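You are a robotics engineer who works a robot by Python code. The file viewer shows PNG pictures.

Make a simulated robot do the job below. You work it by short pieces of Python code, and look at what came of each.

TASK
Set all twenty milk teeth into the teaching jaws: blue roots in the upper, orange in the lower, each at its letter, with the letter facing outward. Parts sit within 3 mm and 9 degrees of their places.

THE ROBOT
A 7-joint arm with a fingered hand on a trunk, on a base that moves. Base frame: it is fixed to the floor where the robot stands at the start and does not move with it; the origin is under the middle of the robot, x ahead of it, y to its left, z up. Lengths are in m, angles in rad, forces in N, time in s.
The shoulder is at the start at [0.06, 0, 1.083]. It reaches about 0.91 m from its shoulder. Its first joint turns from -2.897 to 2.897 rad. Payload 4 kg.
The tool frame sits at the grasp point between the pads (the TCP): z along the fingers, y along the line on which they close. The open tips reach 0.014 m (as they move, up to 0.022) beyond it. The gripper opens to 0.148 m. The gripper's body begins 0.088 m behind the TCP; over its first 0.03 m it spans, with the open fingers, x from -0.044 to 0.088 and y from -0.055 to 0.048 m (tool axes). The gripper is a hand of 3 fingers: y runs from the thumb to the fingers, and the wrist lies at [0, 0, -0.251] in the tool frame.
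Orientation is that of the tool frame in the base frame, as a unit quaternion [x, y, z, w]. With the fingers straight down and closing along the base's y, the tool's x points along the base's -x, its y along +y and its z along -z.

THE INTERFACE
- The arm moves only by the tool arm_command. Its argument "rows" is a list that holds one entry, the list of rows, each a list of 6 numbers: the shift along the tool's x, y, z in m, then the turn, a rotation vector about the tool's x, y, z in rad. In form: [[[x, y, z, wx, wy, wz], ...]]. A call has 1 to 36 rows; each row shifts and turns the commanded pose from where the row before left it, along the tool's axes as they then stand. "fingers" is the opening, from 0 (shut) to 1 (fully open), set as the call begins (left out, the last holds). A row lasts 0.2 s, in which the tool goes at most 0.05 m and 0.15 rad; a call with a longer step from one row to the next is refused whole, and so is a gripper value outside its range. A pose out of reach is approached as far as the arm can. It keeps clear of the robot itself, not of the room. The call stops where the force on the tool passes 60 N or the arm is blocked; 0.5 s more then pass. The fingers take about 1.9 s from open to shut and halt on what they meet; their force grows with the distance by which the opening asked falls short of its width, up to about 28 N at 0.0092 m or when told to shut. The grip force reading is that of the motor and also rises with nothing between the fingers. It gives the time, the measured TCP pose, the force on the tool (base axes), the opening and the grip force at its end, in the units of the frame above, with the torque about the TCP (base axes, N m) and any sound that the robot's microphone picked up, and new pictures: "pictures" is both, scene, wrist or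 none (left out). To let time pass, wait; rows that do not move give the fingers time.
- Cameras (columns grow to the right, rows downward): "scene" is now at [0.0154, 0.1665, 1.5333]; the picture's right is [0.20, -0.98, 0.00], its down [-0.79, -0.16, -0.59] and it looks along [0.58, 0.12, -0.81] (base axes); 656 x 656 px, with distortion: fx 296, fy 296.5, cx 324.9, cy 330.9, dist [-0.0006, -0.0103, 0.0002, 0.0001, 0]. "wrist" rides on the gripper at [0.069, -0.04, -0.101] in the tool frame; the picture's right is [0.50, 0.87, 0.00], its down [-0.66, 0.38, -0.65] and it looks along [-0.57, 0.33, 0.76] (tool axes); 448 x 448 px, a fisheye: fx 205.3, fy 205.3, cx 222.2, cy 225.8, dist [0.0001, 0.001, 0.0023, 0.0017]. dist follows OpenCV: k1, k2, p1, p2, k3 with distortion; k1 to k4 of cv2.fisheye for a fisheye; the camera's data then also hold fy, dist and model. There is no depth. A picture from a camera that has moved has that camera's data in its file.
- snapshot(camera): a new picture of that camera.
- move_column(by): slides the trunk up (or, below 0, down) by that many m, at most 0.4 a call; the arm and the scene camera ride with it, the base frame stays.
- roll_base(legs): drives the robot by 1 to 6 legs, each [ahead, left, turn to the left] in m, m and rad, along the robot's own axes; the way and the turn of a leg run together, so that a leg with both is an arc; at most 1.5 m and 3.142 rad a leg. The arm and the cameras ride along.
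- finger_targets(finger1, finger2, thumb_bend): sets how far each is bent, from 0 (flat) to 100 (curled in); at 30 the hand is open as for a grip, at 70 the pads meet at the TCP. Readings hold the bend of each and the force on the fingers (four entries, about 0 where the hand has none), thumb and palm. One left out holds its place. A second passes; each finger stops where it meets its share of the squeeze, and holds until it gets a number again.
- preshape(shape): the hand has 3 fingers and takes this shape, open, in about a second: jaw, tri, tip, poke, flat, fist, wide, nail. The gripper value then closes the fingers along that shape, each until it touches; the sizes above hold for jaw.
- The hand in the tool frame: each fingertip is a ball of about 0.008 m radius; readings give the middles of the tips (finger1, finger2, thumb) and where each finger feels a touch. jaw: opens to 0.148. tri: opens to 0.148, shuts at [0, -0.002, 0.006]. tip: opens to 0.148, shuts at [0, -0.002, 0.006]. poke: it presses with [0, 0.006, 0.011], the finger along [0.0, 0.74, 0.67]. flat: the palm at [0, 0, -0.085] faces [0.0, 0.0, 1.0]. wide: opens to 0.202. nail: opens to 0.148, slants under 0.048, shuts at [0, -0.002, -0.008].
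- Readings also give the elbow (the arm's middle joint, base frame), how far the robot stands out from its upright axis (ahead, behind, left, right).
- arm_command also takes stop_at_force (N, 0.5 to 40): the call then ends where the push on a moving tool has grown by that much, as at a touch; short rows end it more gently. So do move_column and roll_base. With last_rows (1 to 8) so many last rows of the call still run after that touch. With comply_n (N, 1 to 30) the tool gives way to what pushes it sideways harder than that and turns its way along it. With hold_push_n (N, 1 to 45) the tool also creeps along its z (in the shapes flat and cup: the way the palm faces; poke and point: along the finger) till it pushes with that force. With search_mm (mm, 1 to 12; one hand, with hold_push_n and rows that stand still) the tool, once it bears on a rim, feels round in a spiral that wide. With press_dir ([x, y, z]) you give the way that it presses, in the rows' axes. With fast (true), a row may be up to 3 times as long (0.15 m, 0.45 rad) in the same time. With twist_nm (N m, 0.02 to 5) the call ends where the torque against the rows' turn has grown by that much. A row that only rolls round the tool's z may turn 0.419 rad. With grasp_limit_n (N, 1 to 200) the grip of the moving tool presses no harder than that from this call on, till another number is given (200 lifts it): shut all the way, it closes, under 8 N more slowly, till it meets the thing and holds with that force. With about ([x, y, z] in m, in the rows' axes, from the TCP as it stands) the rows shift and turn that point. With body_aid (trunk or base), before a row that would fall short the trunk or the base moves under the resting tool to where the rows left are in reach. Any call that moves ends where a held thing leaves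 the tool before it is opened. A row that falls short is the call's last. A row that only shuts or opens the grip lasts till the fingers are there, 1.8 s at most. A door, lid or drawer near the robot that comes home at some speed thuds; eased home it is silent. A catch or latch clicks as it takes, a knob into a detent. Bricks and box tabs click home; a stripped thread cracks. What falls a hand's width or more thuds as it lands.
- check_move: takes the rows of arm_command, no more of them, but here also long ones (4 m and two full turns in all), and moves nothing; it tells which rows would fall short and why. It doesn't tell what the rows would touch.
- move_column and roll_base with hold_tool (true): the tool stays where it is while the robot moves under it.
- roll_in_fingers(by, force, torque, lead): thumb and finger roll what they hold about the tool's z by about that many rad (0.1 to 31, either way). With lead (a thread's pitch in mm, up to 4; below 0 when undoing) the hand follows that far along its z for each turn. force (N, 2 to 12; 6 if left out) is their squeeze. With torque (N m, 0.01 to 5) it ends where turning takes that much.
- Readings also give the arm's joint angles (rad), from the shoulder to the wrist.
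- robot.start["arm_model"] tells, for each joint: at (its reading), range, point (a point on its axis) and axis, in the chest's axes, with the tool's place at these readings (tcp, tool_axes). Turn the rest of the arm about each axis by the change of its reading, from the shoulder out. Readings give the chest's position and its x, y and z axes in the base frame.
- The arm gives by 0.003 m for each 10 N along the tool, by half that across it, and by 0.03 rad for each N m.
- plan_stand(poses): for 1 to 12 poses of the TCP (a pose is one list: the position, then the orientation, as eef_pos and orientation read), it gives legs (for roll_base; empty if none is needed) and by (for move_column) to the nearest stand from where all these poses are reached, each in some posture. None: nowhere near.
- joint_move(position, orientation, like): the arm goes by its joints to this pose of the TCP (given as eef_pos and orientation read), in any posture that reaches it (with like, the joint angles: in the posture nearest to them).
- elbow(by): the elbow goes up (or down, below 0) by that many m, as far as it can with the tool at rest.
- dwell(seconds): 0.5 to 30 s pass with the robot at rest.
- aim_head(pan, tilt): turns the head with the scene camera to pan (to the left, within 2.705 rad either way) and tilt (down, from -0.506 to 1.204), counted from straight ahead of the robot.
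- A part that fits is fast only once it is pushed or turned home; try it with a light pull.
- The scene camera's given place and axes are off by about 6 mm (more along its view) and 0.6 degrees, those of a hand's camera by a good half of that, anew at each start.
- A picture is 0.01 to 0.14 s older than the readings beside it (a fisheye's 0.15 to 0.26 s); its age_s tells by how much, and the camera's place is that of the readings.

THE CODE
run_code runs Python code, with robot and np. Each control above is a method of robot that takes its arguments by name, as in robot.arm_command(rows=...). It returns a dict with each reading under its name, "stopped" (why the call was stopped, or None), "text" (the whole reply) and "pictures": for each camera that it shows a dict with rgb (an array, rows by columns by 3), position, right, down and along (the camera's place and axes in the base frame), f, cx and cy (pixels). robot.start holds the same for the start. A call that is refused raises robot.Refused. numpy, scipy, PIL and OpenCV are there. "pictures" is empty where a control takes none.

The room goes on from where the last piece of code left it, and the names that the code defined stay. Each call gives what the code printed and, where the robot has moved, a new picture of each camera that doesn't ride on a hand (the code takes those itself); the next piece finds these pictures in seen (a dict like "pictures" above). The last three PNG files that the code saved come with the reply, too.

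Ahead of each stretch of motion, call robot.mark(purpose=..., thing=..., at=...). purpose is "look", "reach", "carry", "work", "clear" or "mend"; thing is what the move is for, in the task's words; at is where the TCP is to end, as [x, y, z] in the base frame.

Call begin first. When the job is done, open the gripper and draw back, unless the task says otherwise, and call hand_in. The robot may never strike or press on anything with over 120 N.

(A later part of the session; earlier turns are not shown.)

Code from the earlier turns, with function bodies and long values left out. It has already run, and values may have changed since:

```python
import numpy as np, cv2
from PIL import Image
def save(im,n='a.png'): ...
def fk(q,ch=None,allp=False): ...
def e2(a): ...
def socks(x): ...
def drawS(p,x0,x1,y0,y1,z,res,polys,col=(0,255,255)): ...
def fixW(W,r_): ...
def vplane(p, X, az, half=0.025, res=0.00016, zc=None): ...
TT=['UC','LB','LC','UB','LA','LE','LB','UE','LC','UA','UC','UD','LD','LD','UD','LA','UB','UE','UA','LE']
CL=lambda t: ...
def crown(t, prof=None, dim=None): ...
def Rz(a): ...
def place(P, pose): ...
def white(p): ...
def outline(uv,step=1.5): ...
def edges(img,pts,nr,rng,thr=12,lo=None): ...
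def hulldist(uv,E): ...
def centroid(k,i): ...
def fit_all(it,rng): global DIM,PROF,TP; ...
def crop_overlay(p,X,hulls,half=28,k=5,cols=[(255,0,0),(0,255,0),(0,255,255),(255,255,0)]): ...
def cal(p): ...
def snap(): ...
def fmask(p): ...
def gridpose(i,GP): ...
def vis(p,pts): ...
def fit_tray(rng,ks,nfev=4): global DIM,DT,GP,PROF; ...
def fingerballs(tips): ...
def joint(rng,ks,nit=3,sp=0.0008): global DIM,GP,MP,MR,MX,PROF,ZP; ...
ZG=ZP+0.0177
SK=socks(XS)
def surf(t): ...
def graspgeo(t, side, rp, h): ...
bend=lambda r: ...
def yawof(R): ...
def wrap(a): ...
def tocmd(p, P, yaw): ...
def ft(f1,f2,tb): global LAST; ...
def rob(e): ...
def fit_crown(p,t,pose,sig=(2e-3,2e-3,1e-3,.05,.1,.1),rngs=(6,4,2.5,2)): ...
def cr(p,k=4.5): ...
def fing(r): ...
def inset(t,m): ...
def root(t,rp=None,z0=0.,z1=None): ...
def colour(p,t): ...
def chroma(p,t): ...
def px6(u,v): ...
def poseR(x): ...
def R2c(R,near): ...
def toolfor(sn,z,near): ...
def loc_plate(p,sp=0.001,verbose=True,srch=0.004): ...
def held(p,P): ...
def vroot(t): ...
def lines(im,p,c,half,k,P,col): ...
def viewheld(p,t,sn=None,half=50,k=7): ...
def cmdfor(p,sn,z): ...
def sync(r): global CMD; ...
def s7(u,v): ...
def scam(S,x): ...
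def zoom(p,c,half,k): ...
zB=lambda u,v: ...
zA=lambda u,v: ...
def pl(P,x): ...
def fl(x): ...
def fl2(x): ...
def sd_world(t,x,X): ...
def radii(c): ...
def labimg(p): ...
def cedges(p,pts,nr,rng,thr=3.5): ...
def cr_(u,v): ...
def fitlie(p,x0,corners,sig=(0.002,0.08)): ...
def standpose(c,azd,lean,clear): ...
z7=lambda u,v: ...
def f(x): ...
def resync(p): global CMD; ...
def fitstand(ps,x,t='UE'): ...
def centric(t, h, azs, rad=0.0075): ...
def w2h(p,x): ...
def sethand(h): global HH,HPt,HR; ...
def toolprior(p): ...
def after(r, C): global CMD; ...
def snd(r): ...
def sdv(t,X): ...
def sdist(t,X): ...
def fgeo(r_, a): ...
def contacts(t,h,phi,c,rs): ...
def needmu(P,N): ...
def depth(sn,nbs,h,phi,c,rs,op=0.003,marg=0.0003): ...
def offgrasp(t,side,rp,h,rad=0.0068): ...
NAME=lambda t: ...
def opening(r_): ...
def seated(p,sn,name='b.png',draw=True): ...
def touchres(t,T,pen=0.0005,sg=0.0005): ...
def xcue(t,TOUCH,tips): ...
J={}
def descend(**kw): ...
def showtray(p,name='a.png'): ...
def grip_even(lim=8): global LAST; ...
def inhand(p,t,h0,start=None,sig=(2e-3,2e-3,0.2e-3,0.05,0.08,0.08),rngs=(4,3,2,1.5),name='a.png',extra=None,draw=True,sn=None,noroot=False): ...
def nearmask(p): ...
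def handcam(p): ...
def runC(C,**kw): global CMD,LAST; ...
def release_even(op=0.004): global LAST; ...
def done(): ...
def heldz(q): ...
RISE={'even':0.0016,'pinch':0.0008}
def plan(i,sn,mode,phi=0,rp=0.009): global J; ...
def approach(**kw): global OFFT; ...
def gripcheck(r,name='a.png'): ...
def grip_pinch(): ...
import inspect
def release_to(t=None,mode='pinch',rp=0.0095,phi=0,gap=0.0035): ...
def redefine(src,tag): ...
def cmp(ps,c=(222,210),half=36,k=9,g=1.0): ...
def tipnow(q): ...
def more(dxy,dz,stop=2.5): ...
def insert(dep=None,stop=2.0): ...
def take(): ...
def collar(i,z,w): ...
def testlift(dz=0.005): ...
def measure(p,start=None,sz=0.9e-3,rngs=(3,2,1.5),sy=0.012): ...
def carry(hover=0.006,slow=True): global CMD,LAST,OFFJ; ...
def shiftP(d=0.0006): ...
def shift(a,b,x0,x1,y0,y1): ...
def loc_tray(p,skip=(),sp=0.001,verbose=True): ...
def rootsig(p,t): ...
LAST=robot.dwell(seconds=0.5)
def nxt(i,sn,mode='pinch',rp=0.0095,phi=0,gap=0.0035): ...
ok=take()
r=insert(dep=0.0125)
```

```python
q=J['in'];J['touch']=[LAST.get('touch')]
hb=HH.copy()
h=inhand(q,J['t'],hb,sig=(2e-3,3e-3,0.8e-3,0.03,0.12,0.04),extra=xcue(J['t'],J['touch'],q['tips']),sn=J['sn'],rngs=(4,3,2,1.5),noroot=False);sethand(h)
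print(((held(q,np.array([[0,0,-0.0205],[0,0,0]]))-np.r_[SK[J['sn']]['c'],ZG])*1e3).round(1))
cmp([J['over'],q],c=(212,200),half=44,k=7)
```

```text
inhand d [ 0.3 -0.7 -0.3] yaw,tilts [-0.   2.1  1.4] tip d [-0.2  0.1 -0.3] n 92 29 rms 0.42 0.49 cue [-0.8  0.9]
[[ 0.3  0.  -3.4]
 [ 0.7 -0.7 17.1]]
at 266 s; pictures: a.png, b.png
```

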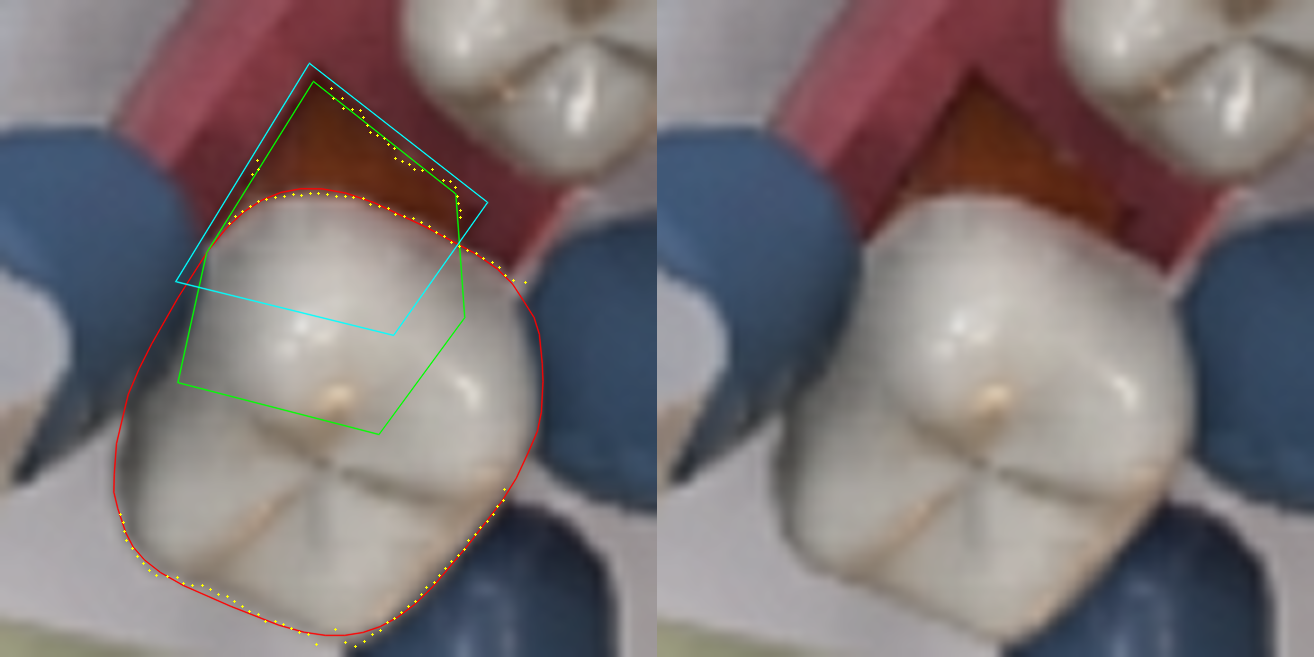

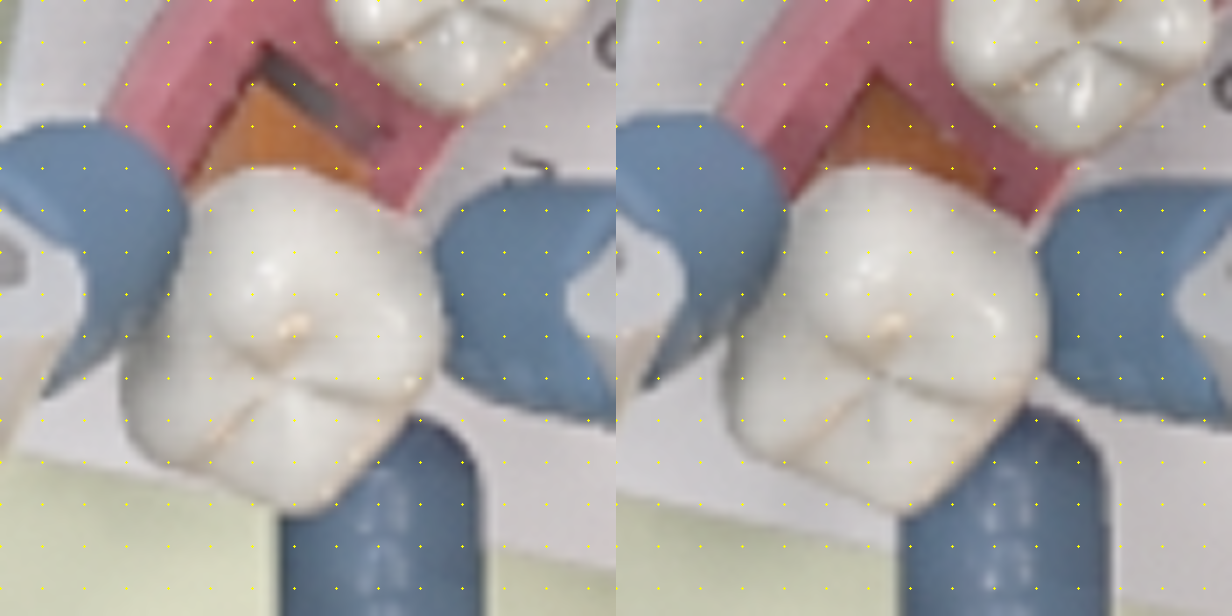

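```python
r=more((-0.0001,0.0007),0.009);heldz(J['in'])
```

```text
t 268.3 cmd [ 0.4509  0.2232  0.9349 -5.2607] err mm [ 2.   0.1 -2.9] deg [-0.3 -0.3 -0.1] F [0.4, 0.6, 0.2] w 0.0206 gf 6.2 j7 -1.098 stop None
  r [12.1 12.1 28. ] z [8.3 7.5 5.5] ff [4.5, 2.8, 0.0, 0.1, 6.6, 0.1] touch [[0.0075, 0.001, 0.0061], [-0.0083, 0.002, 0.0067], [-0.0009, -0.0221, 0.0051]]
loc_plate n 12 rms px 0.05 d [-0.4  1.4  1.1] [ 0.02  0.   -0.13] P-cmd [ 2.   1.  -1.5] [-0.3  -0.34 -0.19]
tip now [  0.2   1.  -11.3]
held vs estimate mm [0.2 0.4 1. ] [-0.1 -0.8  1.4]
at 268 s; pictures: scene, a.png
```

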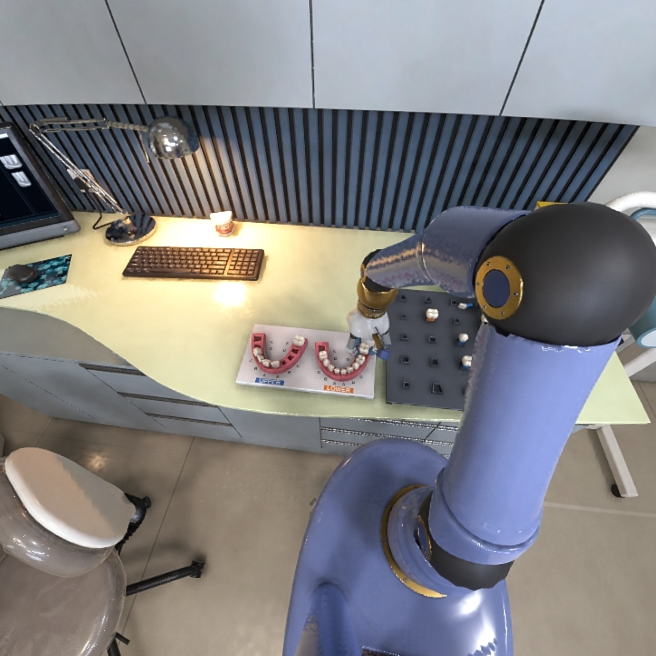

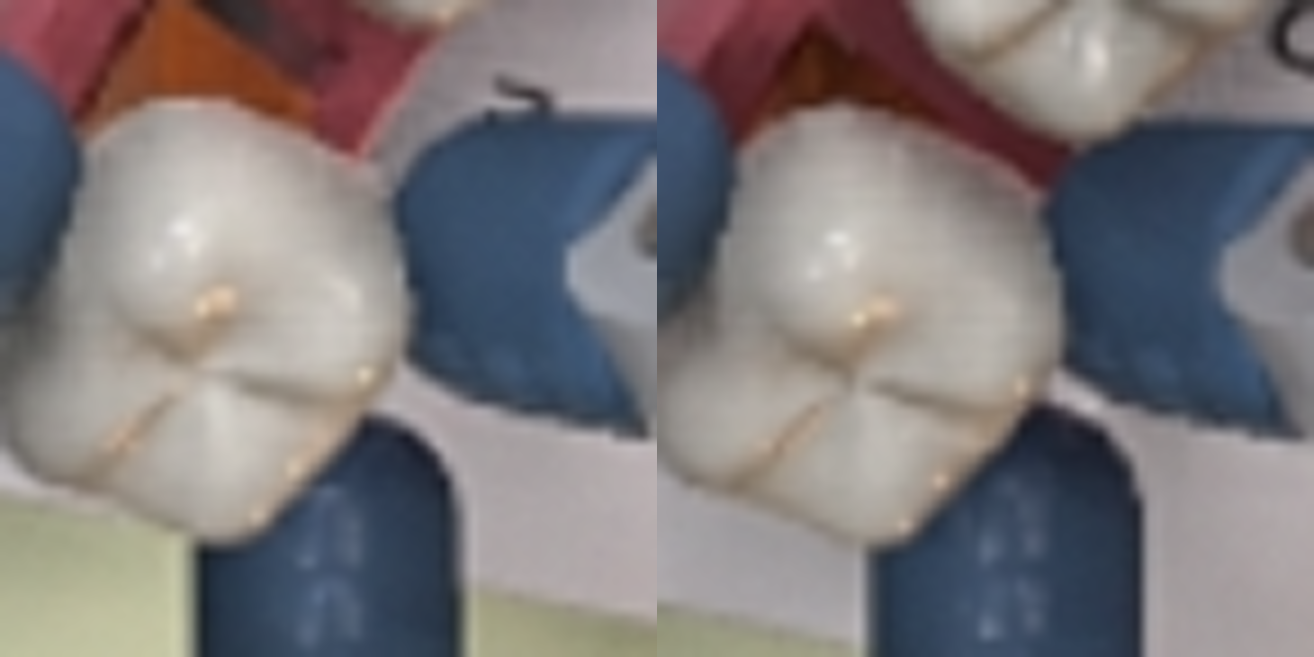

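```python
nxt(5,'LEl',rp=0.0125,gap=0.004)
```

```text
next [36.  16.5 16.5] min [35.  15.5 15.5]
t 269.3 r [17.2 17.2 38.4] z [7.1 6.  5.9] ff [0.0, 0.1, 0.0, 0.1, 0.0, 0.1] gf 0.1 F [-0.4, 0.0, 1.2] None
seat LEr d mm [ 0.1  0.1 -2.1] deg [-0.2 -0.2  0.4] n 109
at 269 s; pictures: scene, b.png, c.png
```

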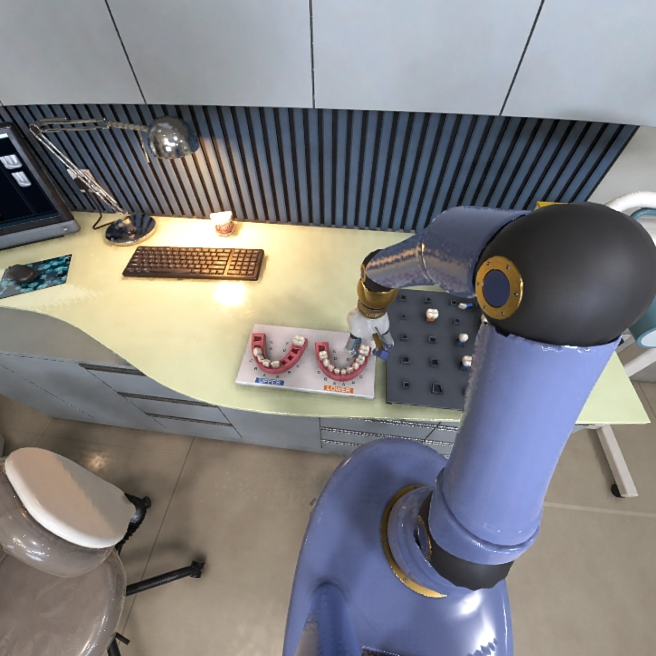

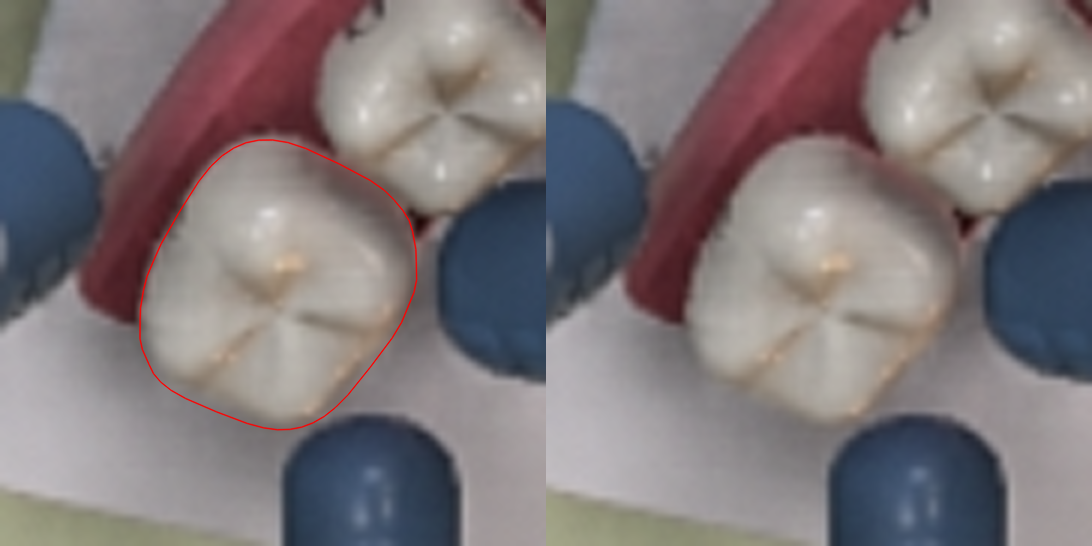

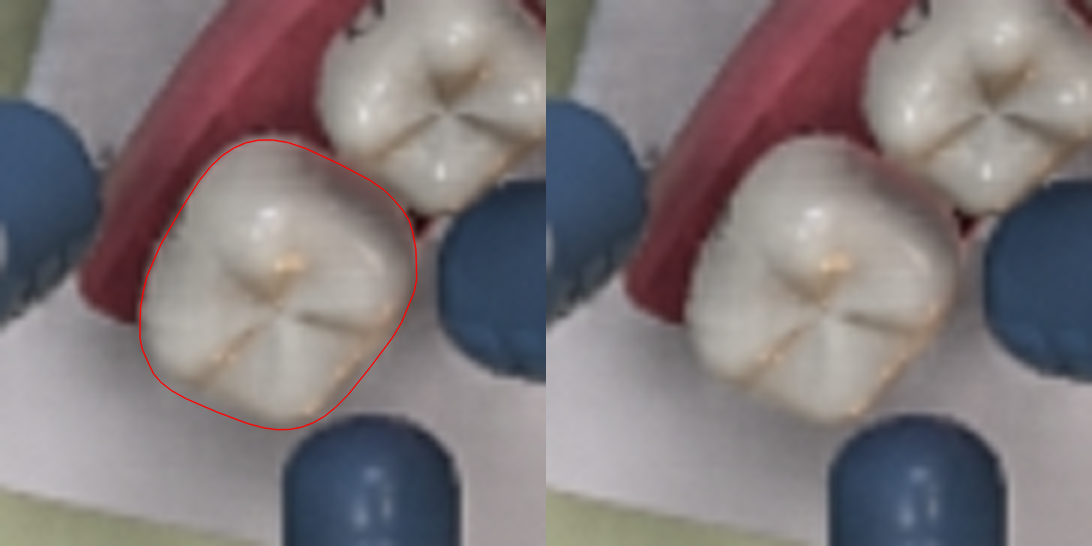

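```python
redefine(inspect.getsource(nxt).replace("abs(d[2])<0.0018","-0.003<d[2]<0.0018"),'nxt2')
plan(5,'LEl','pinch',rp=0.0125);p=approach();showtray(p,'b.png')
```

```text
LEl from 5 pinch c [-12.4   0. ] rs [32.  12.5 12.5] psi -85.8 neighbours ['LDl'] depth 18.0
t 272.6 cmd [  0.6045   0.0513   0.9645 -85.8236] err mm [ 1.4 -1.8 -1.8] deg [-0.3 -0.5 -0.4] F [0.4, 0.4, -0.1] w 0.0343 gf 0.0 j7 -0.188 stop None
loc_tray n 3 rms px 0.27 d [-0.1 -0.3 -0.1] [ 0.06 -0.02 -0.03] edge 0.02 P-cmd [ 1.6 -1.4 -0.1] -0.34
at 273 s; pictures: scene, b.png
```

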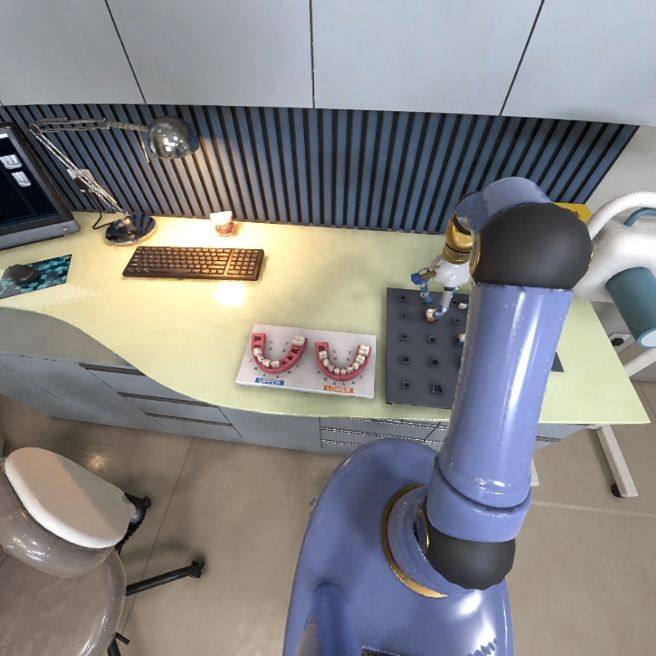

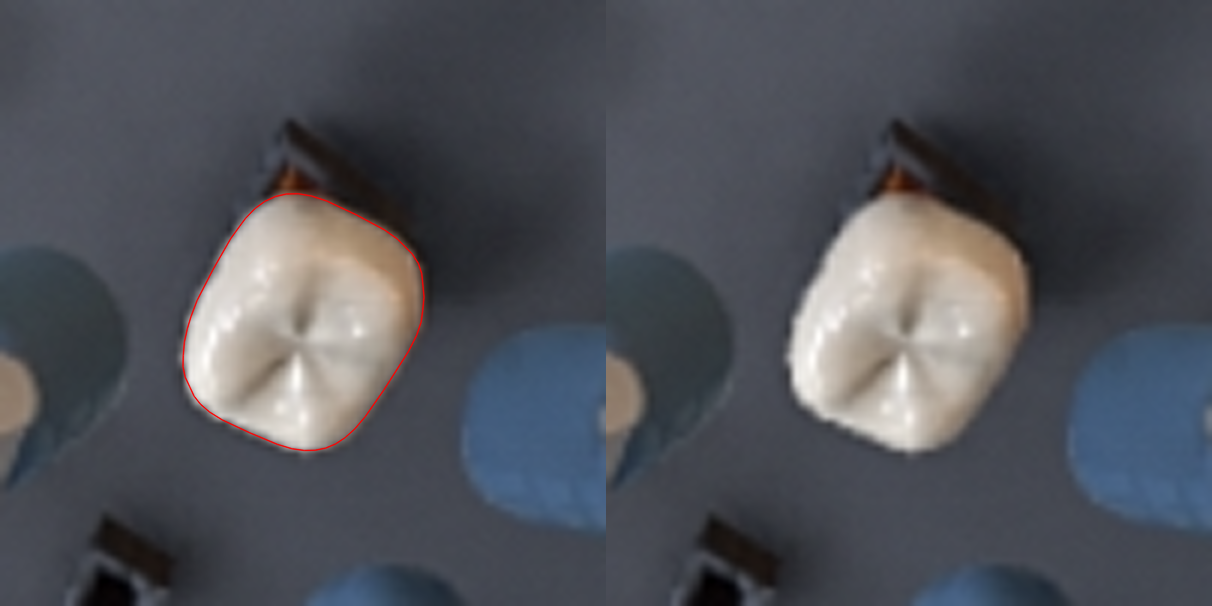

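```python
RISE['pinch']=-0.0002
shiftP(0.0005)
ok=take();print(J['touch'])
if ok:
    p=carry(0.006)
    if p is not None: cmp([J['held'],p],c=(212,200),half=44,k=7)
```

```text
t 273.9 cmd [  0.604    0.0521   0.9341 -85.4786] err mm [ 3.5  0.2 -0.7] deg [-0.1 -0.4 -0.2] F [0.0, 0.7, -0.7] w 0.0343 gf 0.1 j7 -0.202 stop None
  r [17.2 17.  38.4] z [7.1 6.3 5.9] ff [0.0, 0.0, 0.1, 0.0, 0.0, 0.0] touch None
loc_tray n 3 rms px 0.33 d [ 0.  -0.  -0.2] [ 0.04 -0.05  0.11] edge 0.02 P-cmd [ 2.6 -0.6 -0. ] -0.26
tooth in hand frame [  0.4 -12.4 -14.5] (picture only [  0.8 -12.9 -14.6] ) planned [  0.  -12.4 -14.5]
t 275.2 r [12.5 13.  26.4] z [7.3 8.3 6.2] ff [3.8, 3.9, 0.1, 0.0, 7.5, 0.0] gf 7.5 F [-0.6, 0.1, 1.4] None
  normal slopes deg [ -7. -10.  -8.]
inhand d [ 0.4  1.5 -0.1] yaw,tilts [ 0.  -4.5  1.6] tip d [-0.2 -0.1 -0. ] n 89 0 rms 0.37 None cue [ 0.2 -0.9]
grip ok True
[[[0.0078, 0.0017, 0.0066], [-0.0094, 0.0024, 0.0073], [-0.0002, -0.0224, 0.0054]]]
t 279.3 cmd [   0.4464    0.3076    0.9511 -164.6613] err mm [ 3.5  0.5 -3.4] deg [ 0.1 -0.1  0.1] F [-0.6, -0.4, -0.2] w 0.0204 gf 9.2 j7 1.815 stop None
  r [11.7 13.  27.6] z [6.9 8.3 5.8] ff [4.5, 4.7, 0.0, 0.1, 8.6, 0.0] touch [[0.0077, 0.0009, 0.0073], [-0.009, 0.0013, 0.0072], [0.0, -0.0223, 0.0058]]
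loc_plate n 6 rms px 0.06 d [-0.8 -0.2  0.6] [-0.01  0.01  0.07] P-cmd [ 2.2 -0.7 -2.3] [ 0.05 -0.09  0.06]
inhand d [0.5 1.  0.1] yaw,tilts [-1.5 -4.2  1.2] tip d [ 0.1 -0.5  0.2] n 87 47 rms 0.45 0.2 cue [-0.8 -0.9]
tip [ 0.  -1.   4.5] crown [ 0.1 -0.9 25. ]
at 279 s; pictures: scene, a.png, b.png
```

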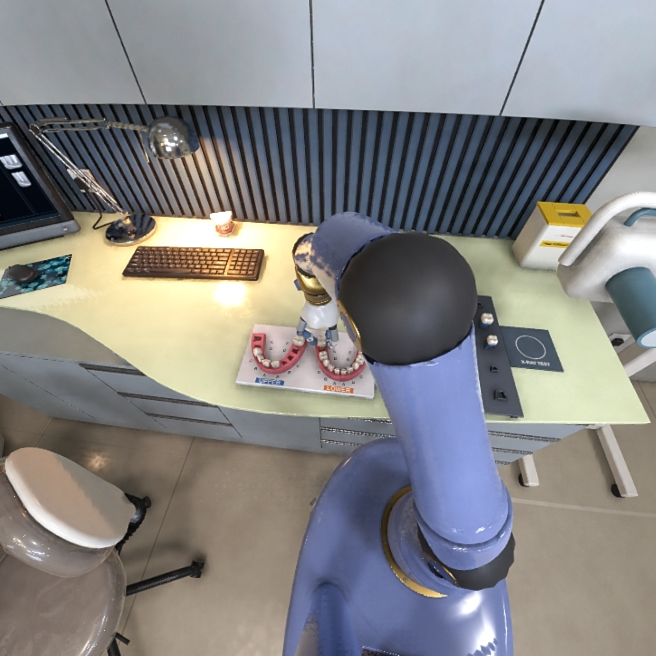

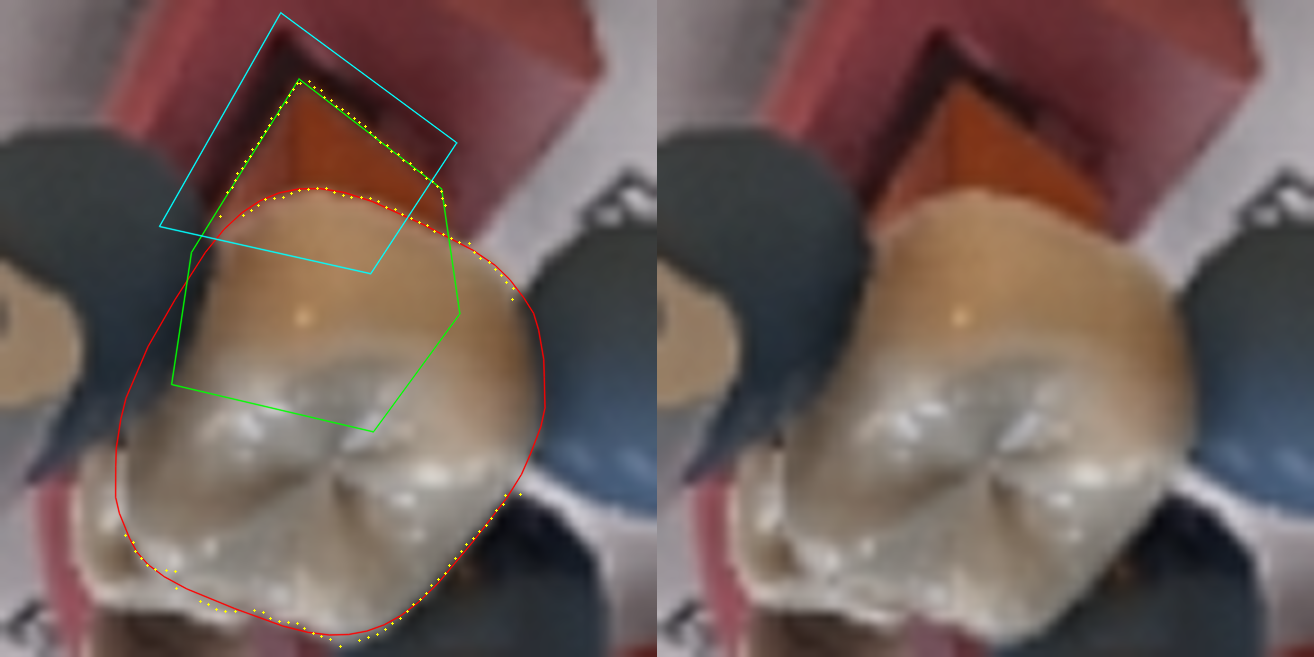

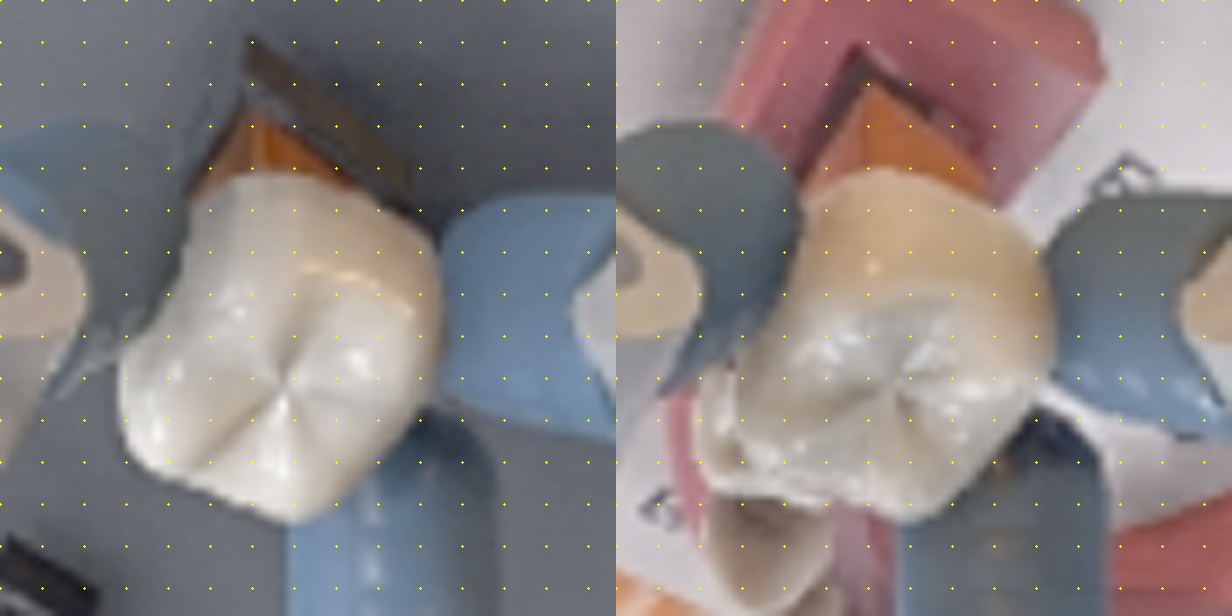

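```python
h=HH.copy();h[1]-=0.0004;sethand(h)
r=insert(dep=0.0125)
if not r['stopped'] and J['tip'][2]<-0.008: nxt(11,'UDl',rp=0.011,gap=0.004)
```

```text
t 281.4 cmd [   0.4465    0.3079    0.9445 -163.1524] err mm [ 3.2  0.3 -3. ] deg [-0.1 -0.3 -0.4] F [-0.6, -0.1, -0.7] w 0.0204 gf 8.9 j7 1.803 stop stopped in row 8: the force on the tool changed by as much as was asked; the commanded pose now lies on the row's line, as far along as the tool got
  r [11.7 13.  27.6] z [6.9 8.3 5.8] ff [4.6, 4.7, 0.1, 0.0, 8.6, 0.0] touch [[0.0072, 0.0011, 0.0068], [-0.0091, 0.0004, 0.0068], [-0.0001, -0.022, 0.0066]]
loc_plate n 6 rms px 0.07 d [-1.  -0.1  0.6] [-0.01  0.01  0.04] P-cmd [ 2.  -0.2 -2.4] [-0.12 -0.39 -0.43]
tip now [-0.1  0.2 -2.2]
held vs estimate mm [-0.1 -0.1  0.2] [-0.  -0.  -0.1]
at 281 s; pictures: scene, a.png
```

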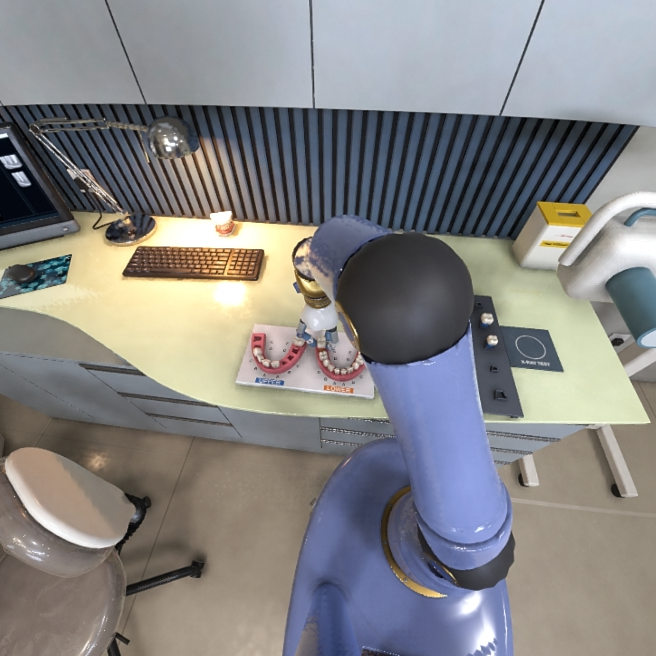

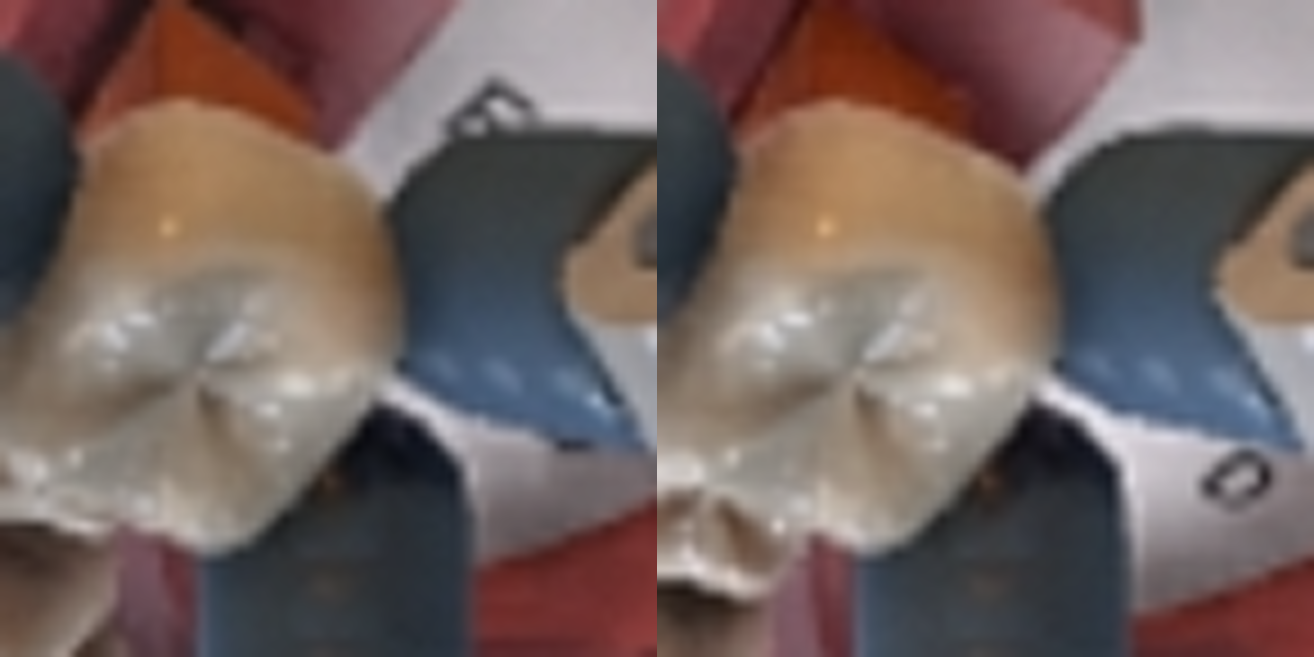

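```python
r=more((-0.0004,-0.0002),0.010,stop=3.5);heldz(J['in'])
if not r['stopped'] and tipnow(J['in'])[2]<-0.008: nxt(11,'UDl',rp=0.011,gap=0.004)
```

```text
t 283.4 cmd [   0.4461    0.3077    0.9343 -163.1524] err mm [ 4.2  0.7 -1.7] deg [-0.1 -0.3 -0.4] F [-0.3, 0.3, 0.0] w 0.0204 gf 9.2 j7 1.798 stop None
  r [11.7 13.  27.6] z [6.9 8.3 5.8] ff [4.5, 4.6, 0.0, 0.0, 8.5, 0.0] touch [[0.0073, 0.0001, 0.0075], [-0.0084, 0.001, 0.0075], [0.0004, -0.0231, 0.0061]]
loc_plate n 6 rms px 0.07 d [-1.4 -0.4  0.1] [-0.02  0.01  0.06] P-cmd [ 2.3 -0.  -2.2] [-0.14 -0.44 -0.47]
tip now [ -0.1   0.1 -12.2]
held vs estimate mm [-0.1 -0.1  0.1] [-0.2  0.1 -0.6]
tip now [ -0.1   0.1 -12.2]
next [35. 15. 15.] min [35.  15.5 15.5]
t 284.3 r [14.  12.5 37.2] z [6.7 8.  5.5] ff [0.0, 0.3, 0.0, 0.1, 0.1, 0.0] gf 0.4 F [0.2, -1.1, 0.7] None
seat LEl d mm [-0.2  0.6  3.9] deg [-0.1 -1.2 -0.1] n 92
at 284 s; pictures: scene, a.png, b.png, c.png
```

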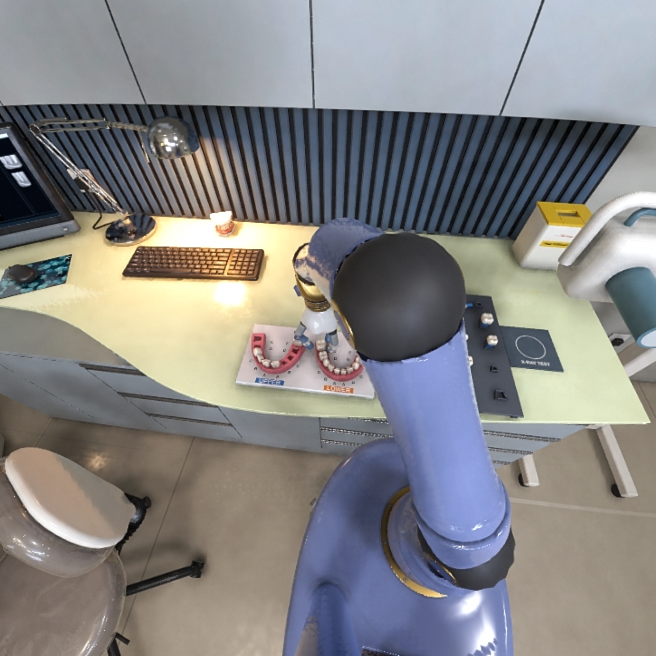

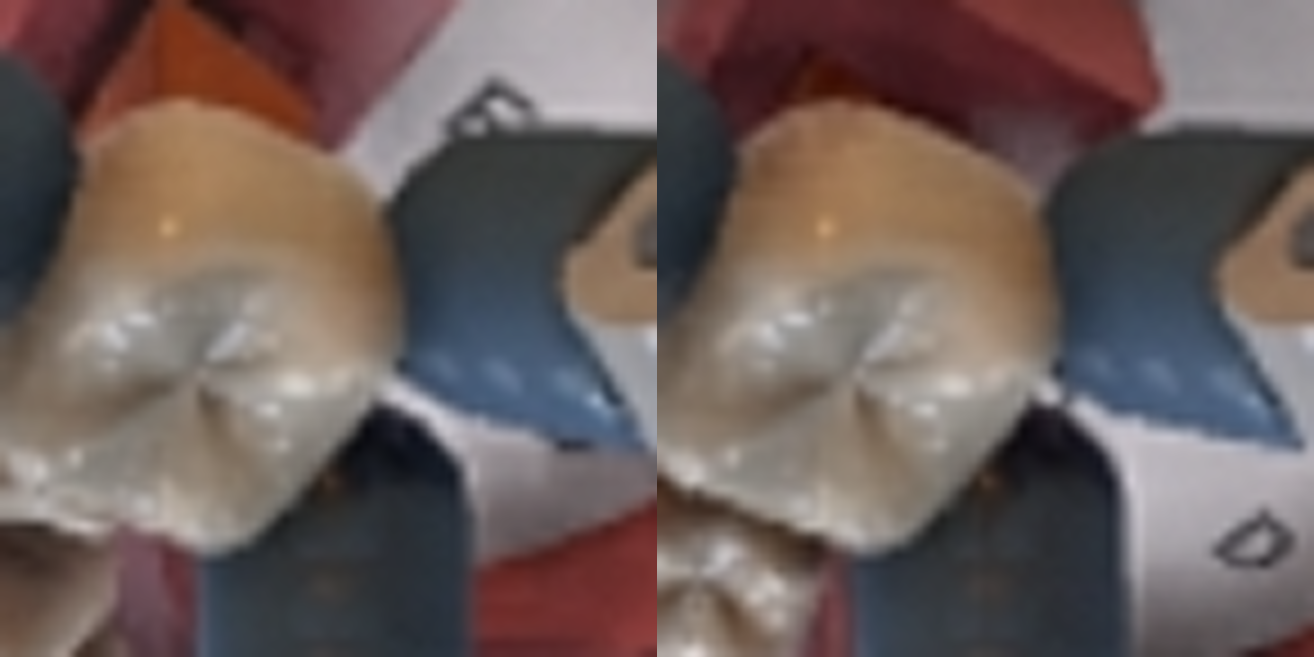

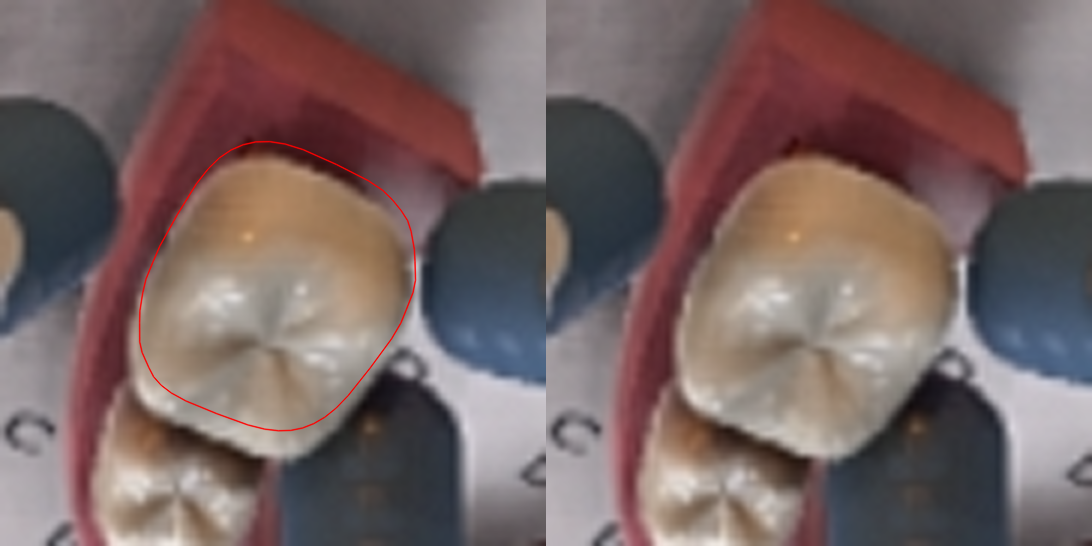

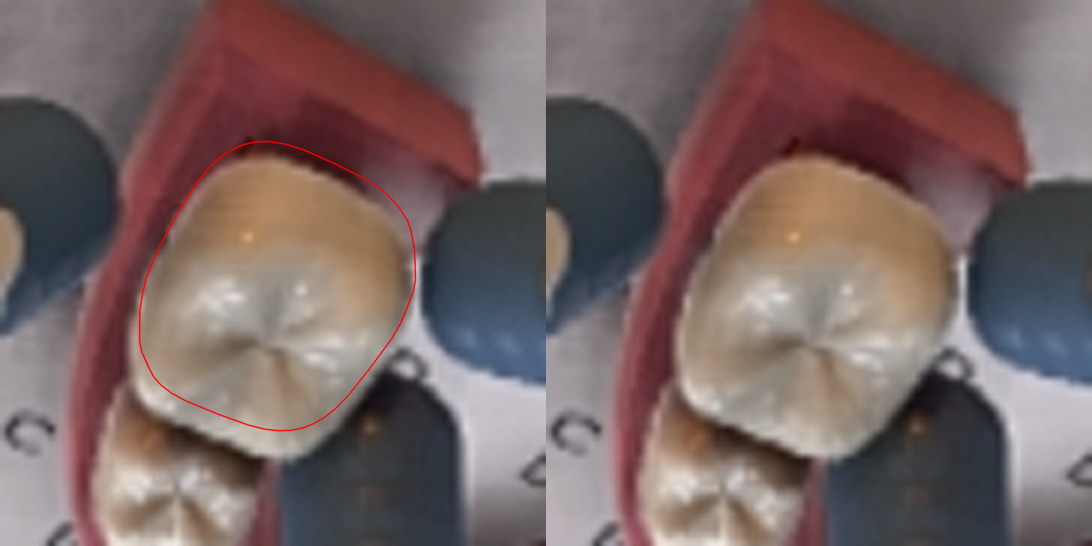

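```python
r=ft(bend(0.016),bend(0.016),bend(0.0355));d=done()
```

```text
t 285.3 r [17.9 16.6 34.6] z [6.8 5.8 6.2] ff [0.0, 0.1, 0.0, 0.0, 0.1, 0.1] gf 0.0 F [-0.1, 0.4, 0.4] None
seat LEl d mm [-0.2  0.1  0.2] deg [-0.  -0.2 -0.8] n 101
at 285 s; pictures: scene, b.png
```

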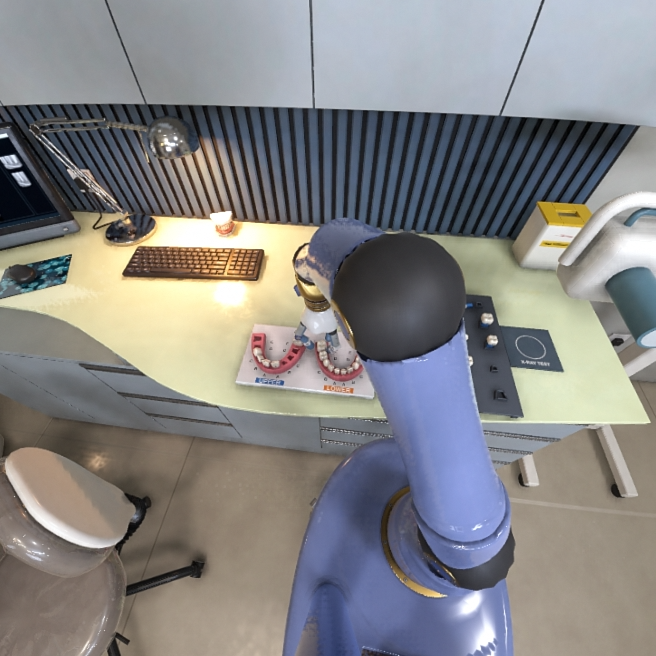

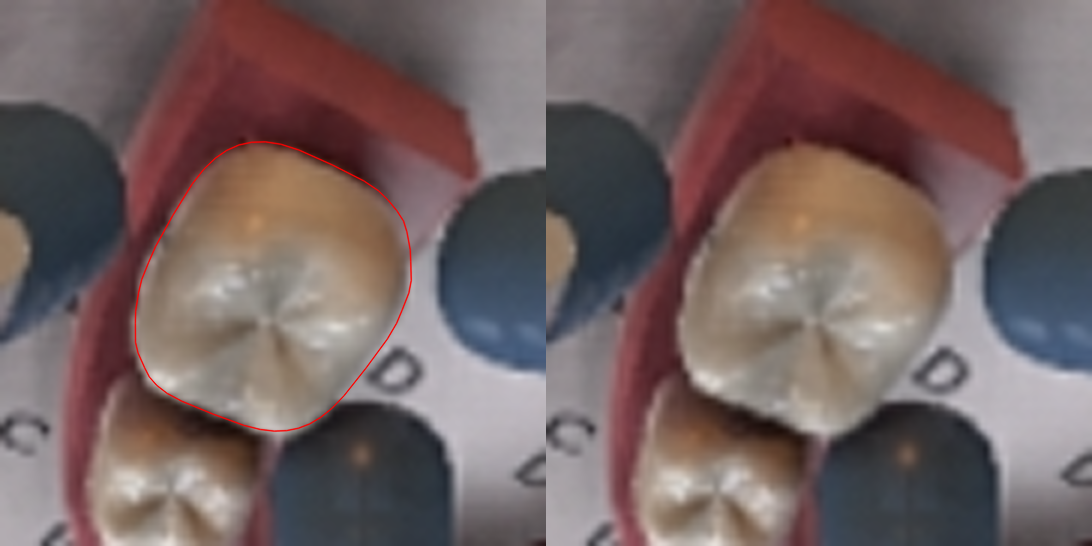

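```python
plan(11,'UDl','pinch',rp=0.011);p=approach();showtray(p,'b.png')
```

```text
UDl from 11 pinch c [-12.   0.] rs [31. 11. 11.] psi -85.8 neighbours ['UCl'] depth 17.5
t 288.4 cmd [  0.5466  -0.0926   0.9643 -85.8236] err mm [0.4 8.3 2.6] deg [-0.1 -0.6  0.4] F [0.0, 0.2, -0.2] w 0.0312 gf 0.1 j7 -0.545 stop None
loc_tray n 3 rms px 0.34 d [-1.6  3.4  1.6] [-0.    0.05  0.02] edge 0.23 P-cmd [0.3 7.3 2. ] 0.25
at 288 s; hardest press of base, trunk or arm so far: 39 N; pictures: scene, b.png
```

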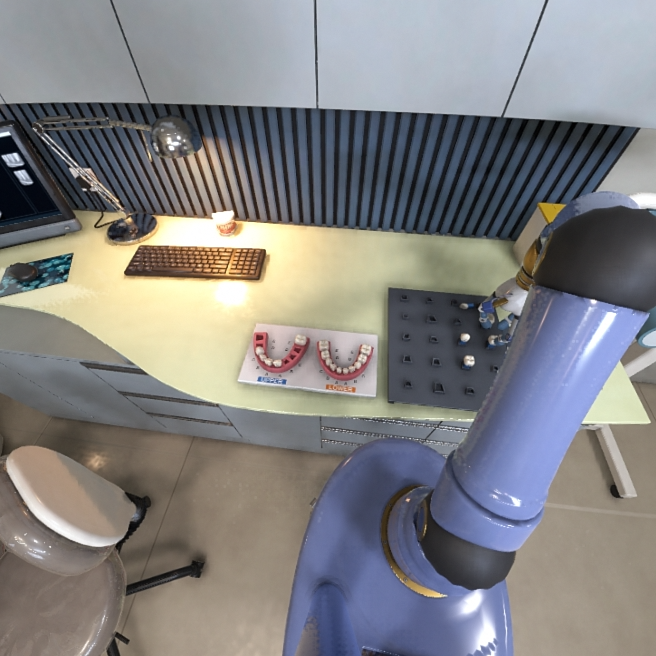

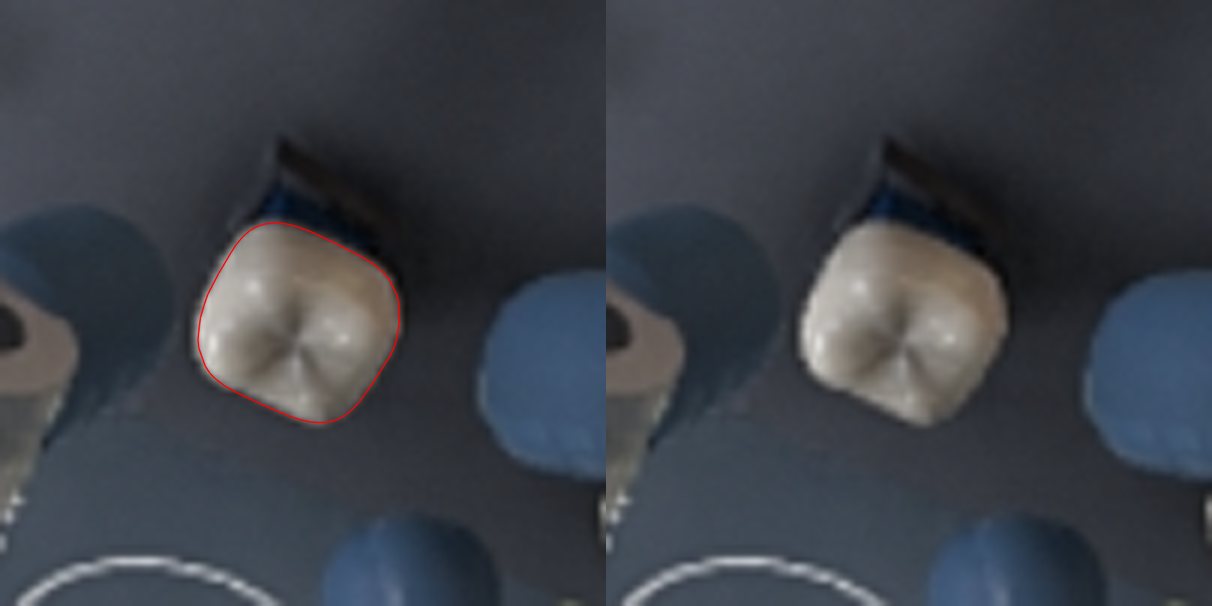

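```python
print(LAST['text'])
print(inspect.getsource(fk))
s=robot.snapshot(camera='scene')['pictures']['scene'];S_now=s
s0=robot.start['pictures']['scene']
def zz(s,x0,y0,w,k): return cv2.resize(s['rgb'][y0:y0+w,x0:x0+w],None,fx=k,fy=k,interpolation=cv2.INTER_CUBIC)
save(np.hstack([zz(s0,436,150,220,3),zz(s,436,150,220,3)]),'a.png')
print(s0['position'],s['position'])
save(cv2.resize(J['hover']['rgb'],None,fx=2,fy=2,interpolation=cv2.INTER_CUBIC),'b.png')
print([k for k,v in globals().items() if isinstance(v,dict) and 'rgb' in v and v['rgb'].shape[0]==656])
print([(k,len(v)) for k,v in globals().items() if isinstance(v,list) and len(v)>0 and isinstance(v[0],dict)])
```

```text
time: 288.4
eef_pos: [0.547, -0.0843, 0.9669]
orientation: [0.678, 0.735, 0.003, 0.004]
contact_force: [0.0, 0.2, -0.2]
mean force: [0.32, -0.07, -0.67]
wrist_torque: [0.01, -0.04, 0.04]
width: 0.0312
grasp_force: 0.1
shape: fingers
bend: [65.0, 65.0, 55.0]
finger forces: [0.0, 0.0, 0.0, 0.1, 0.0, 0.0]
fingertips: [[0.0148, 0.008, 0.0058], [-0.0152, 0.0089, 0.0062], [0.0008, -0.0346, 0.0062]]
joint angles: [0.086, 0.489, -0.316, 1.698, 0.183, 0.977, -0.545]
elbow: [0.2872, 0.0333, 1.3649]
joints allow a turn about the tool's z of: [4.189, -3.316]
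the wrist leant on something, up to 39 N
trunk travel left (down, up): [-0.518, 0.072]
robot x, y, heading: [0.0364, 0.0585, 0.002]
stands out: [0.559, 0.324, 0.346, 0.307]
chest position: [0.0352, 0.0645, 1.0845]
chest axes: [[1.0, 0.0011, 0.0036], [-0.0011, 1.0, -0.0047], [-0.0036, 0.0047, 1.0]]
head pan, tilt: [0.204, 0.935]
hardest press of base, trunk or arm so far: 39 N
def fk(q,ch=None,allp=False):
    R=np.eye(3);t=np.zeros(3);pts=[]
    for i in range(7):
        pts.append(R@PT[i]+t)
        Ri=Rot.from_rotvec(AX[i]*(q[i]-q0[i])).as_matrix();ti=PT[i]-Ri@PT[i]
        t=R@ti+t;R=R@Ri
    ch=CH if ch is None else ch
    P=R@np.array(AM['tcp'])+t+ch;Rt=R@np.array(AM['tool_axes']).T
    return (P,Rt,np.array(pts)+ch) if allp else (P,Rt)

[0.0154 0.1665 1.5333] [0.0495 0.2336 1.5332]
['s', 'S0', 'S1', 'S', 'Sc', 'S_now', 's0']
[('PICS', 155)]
at 288 s; hardest press of base, trunk or arm so far: 39 N; pictures: a.png, b.png
```

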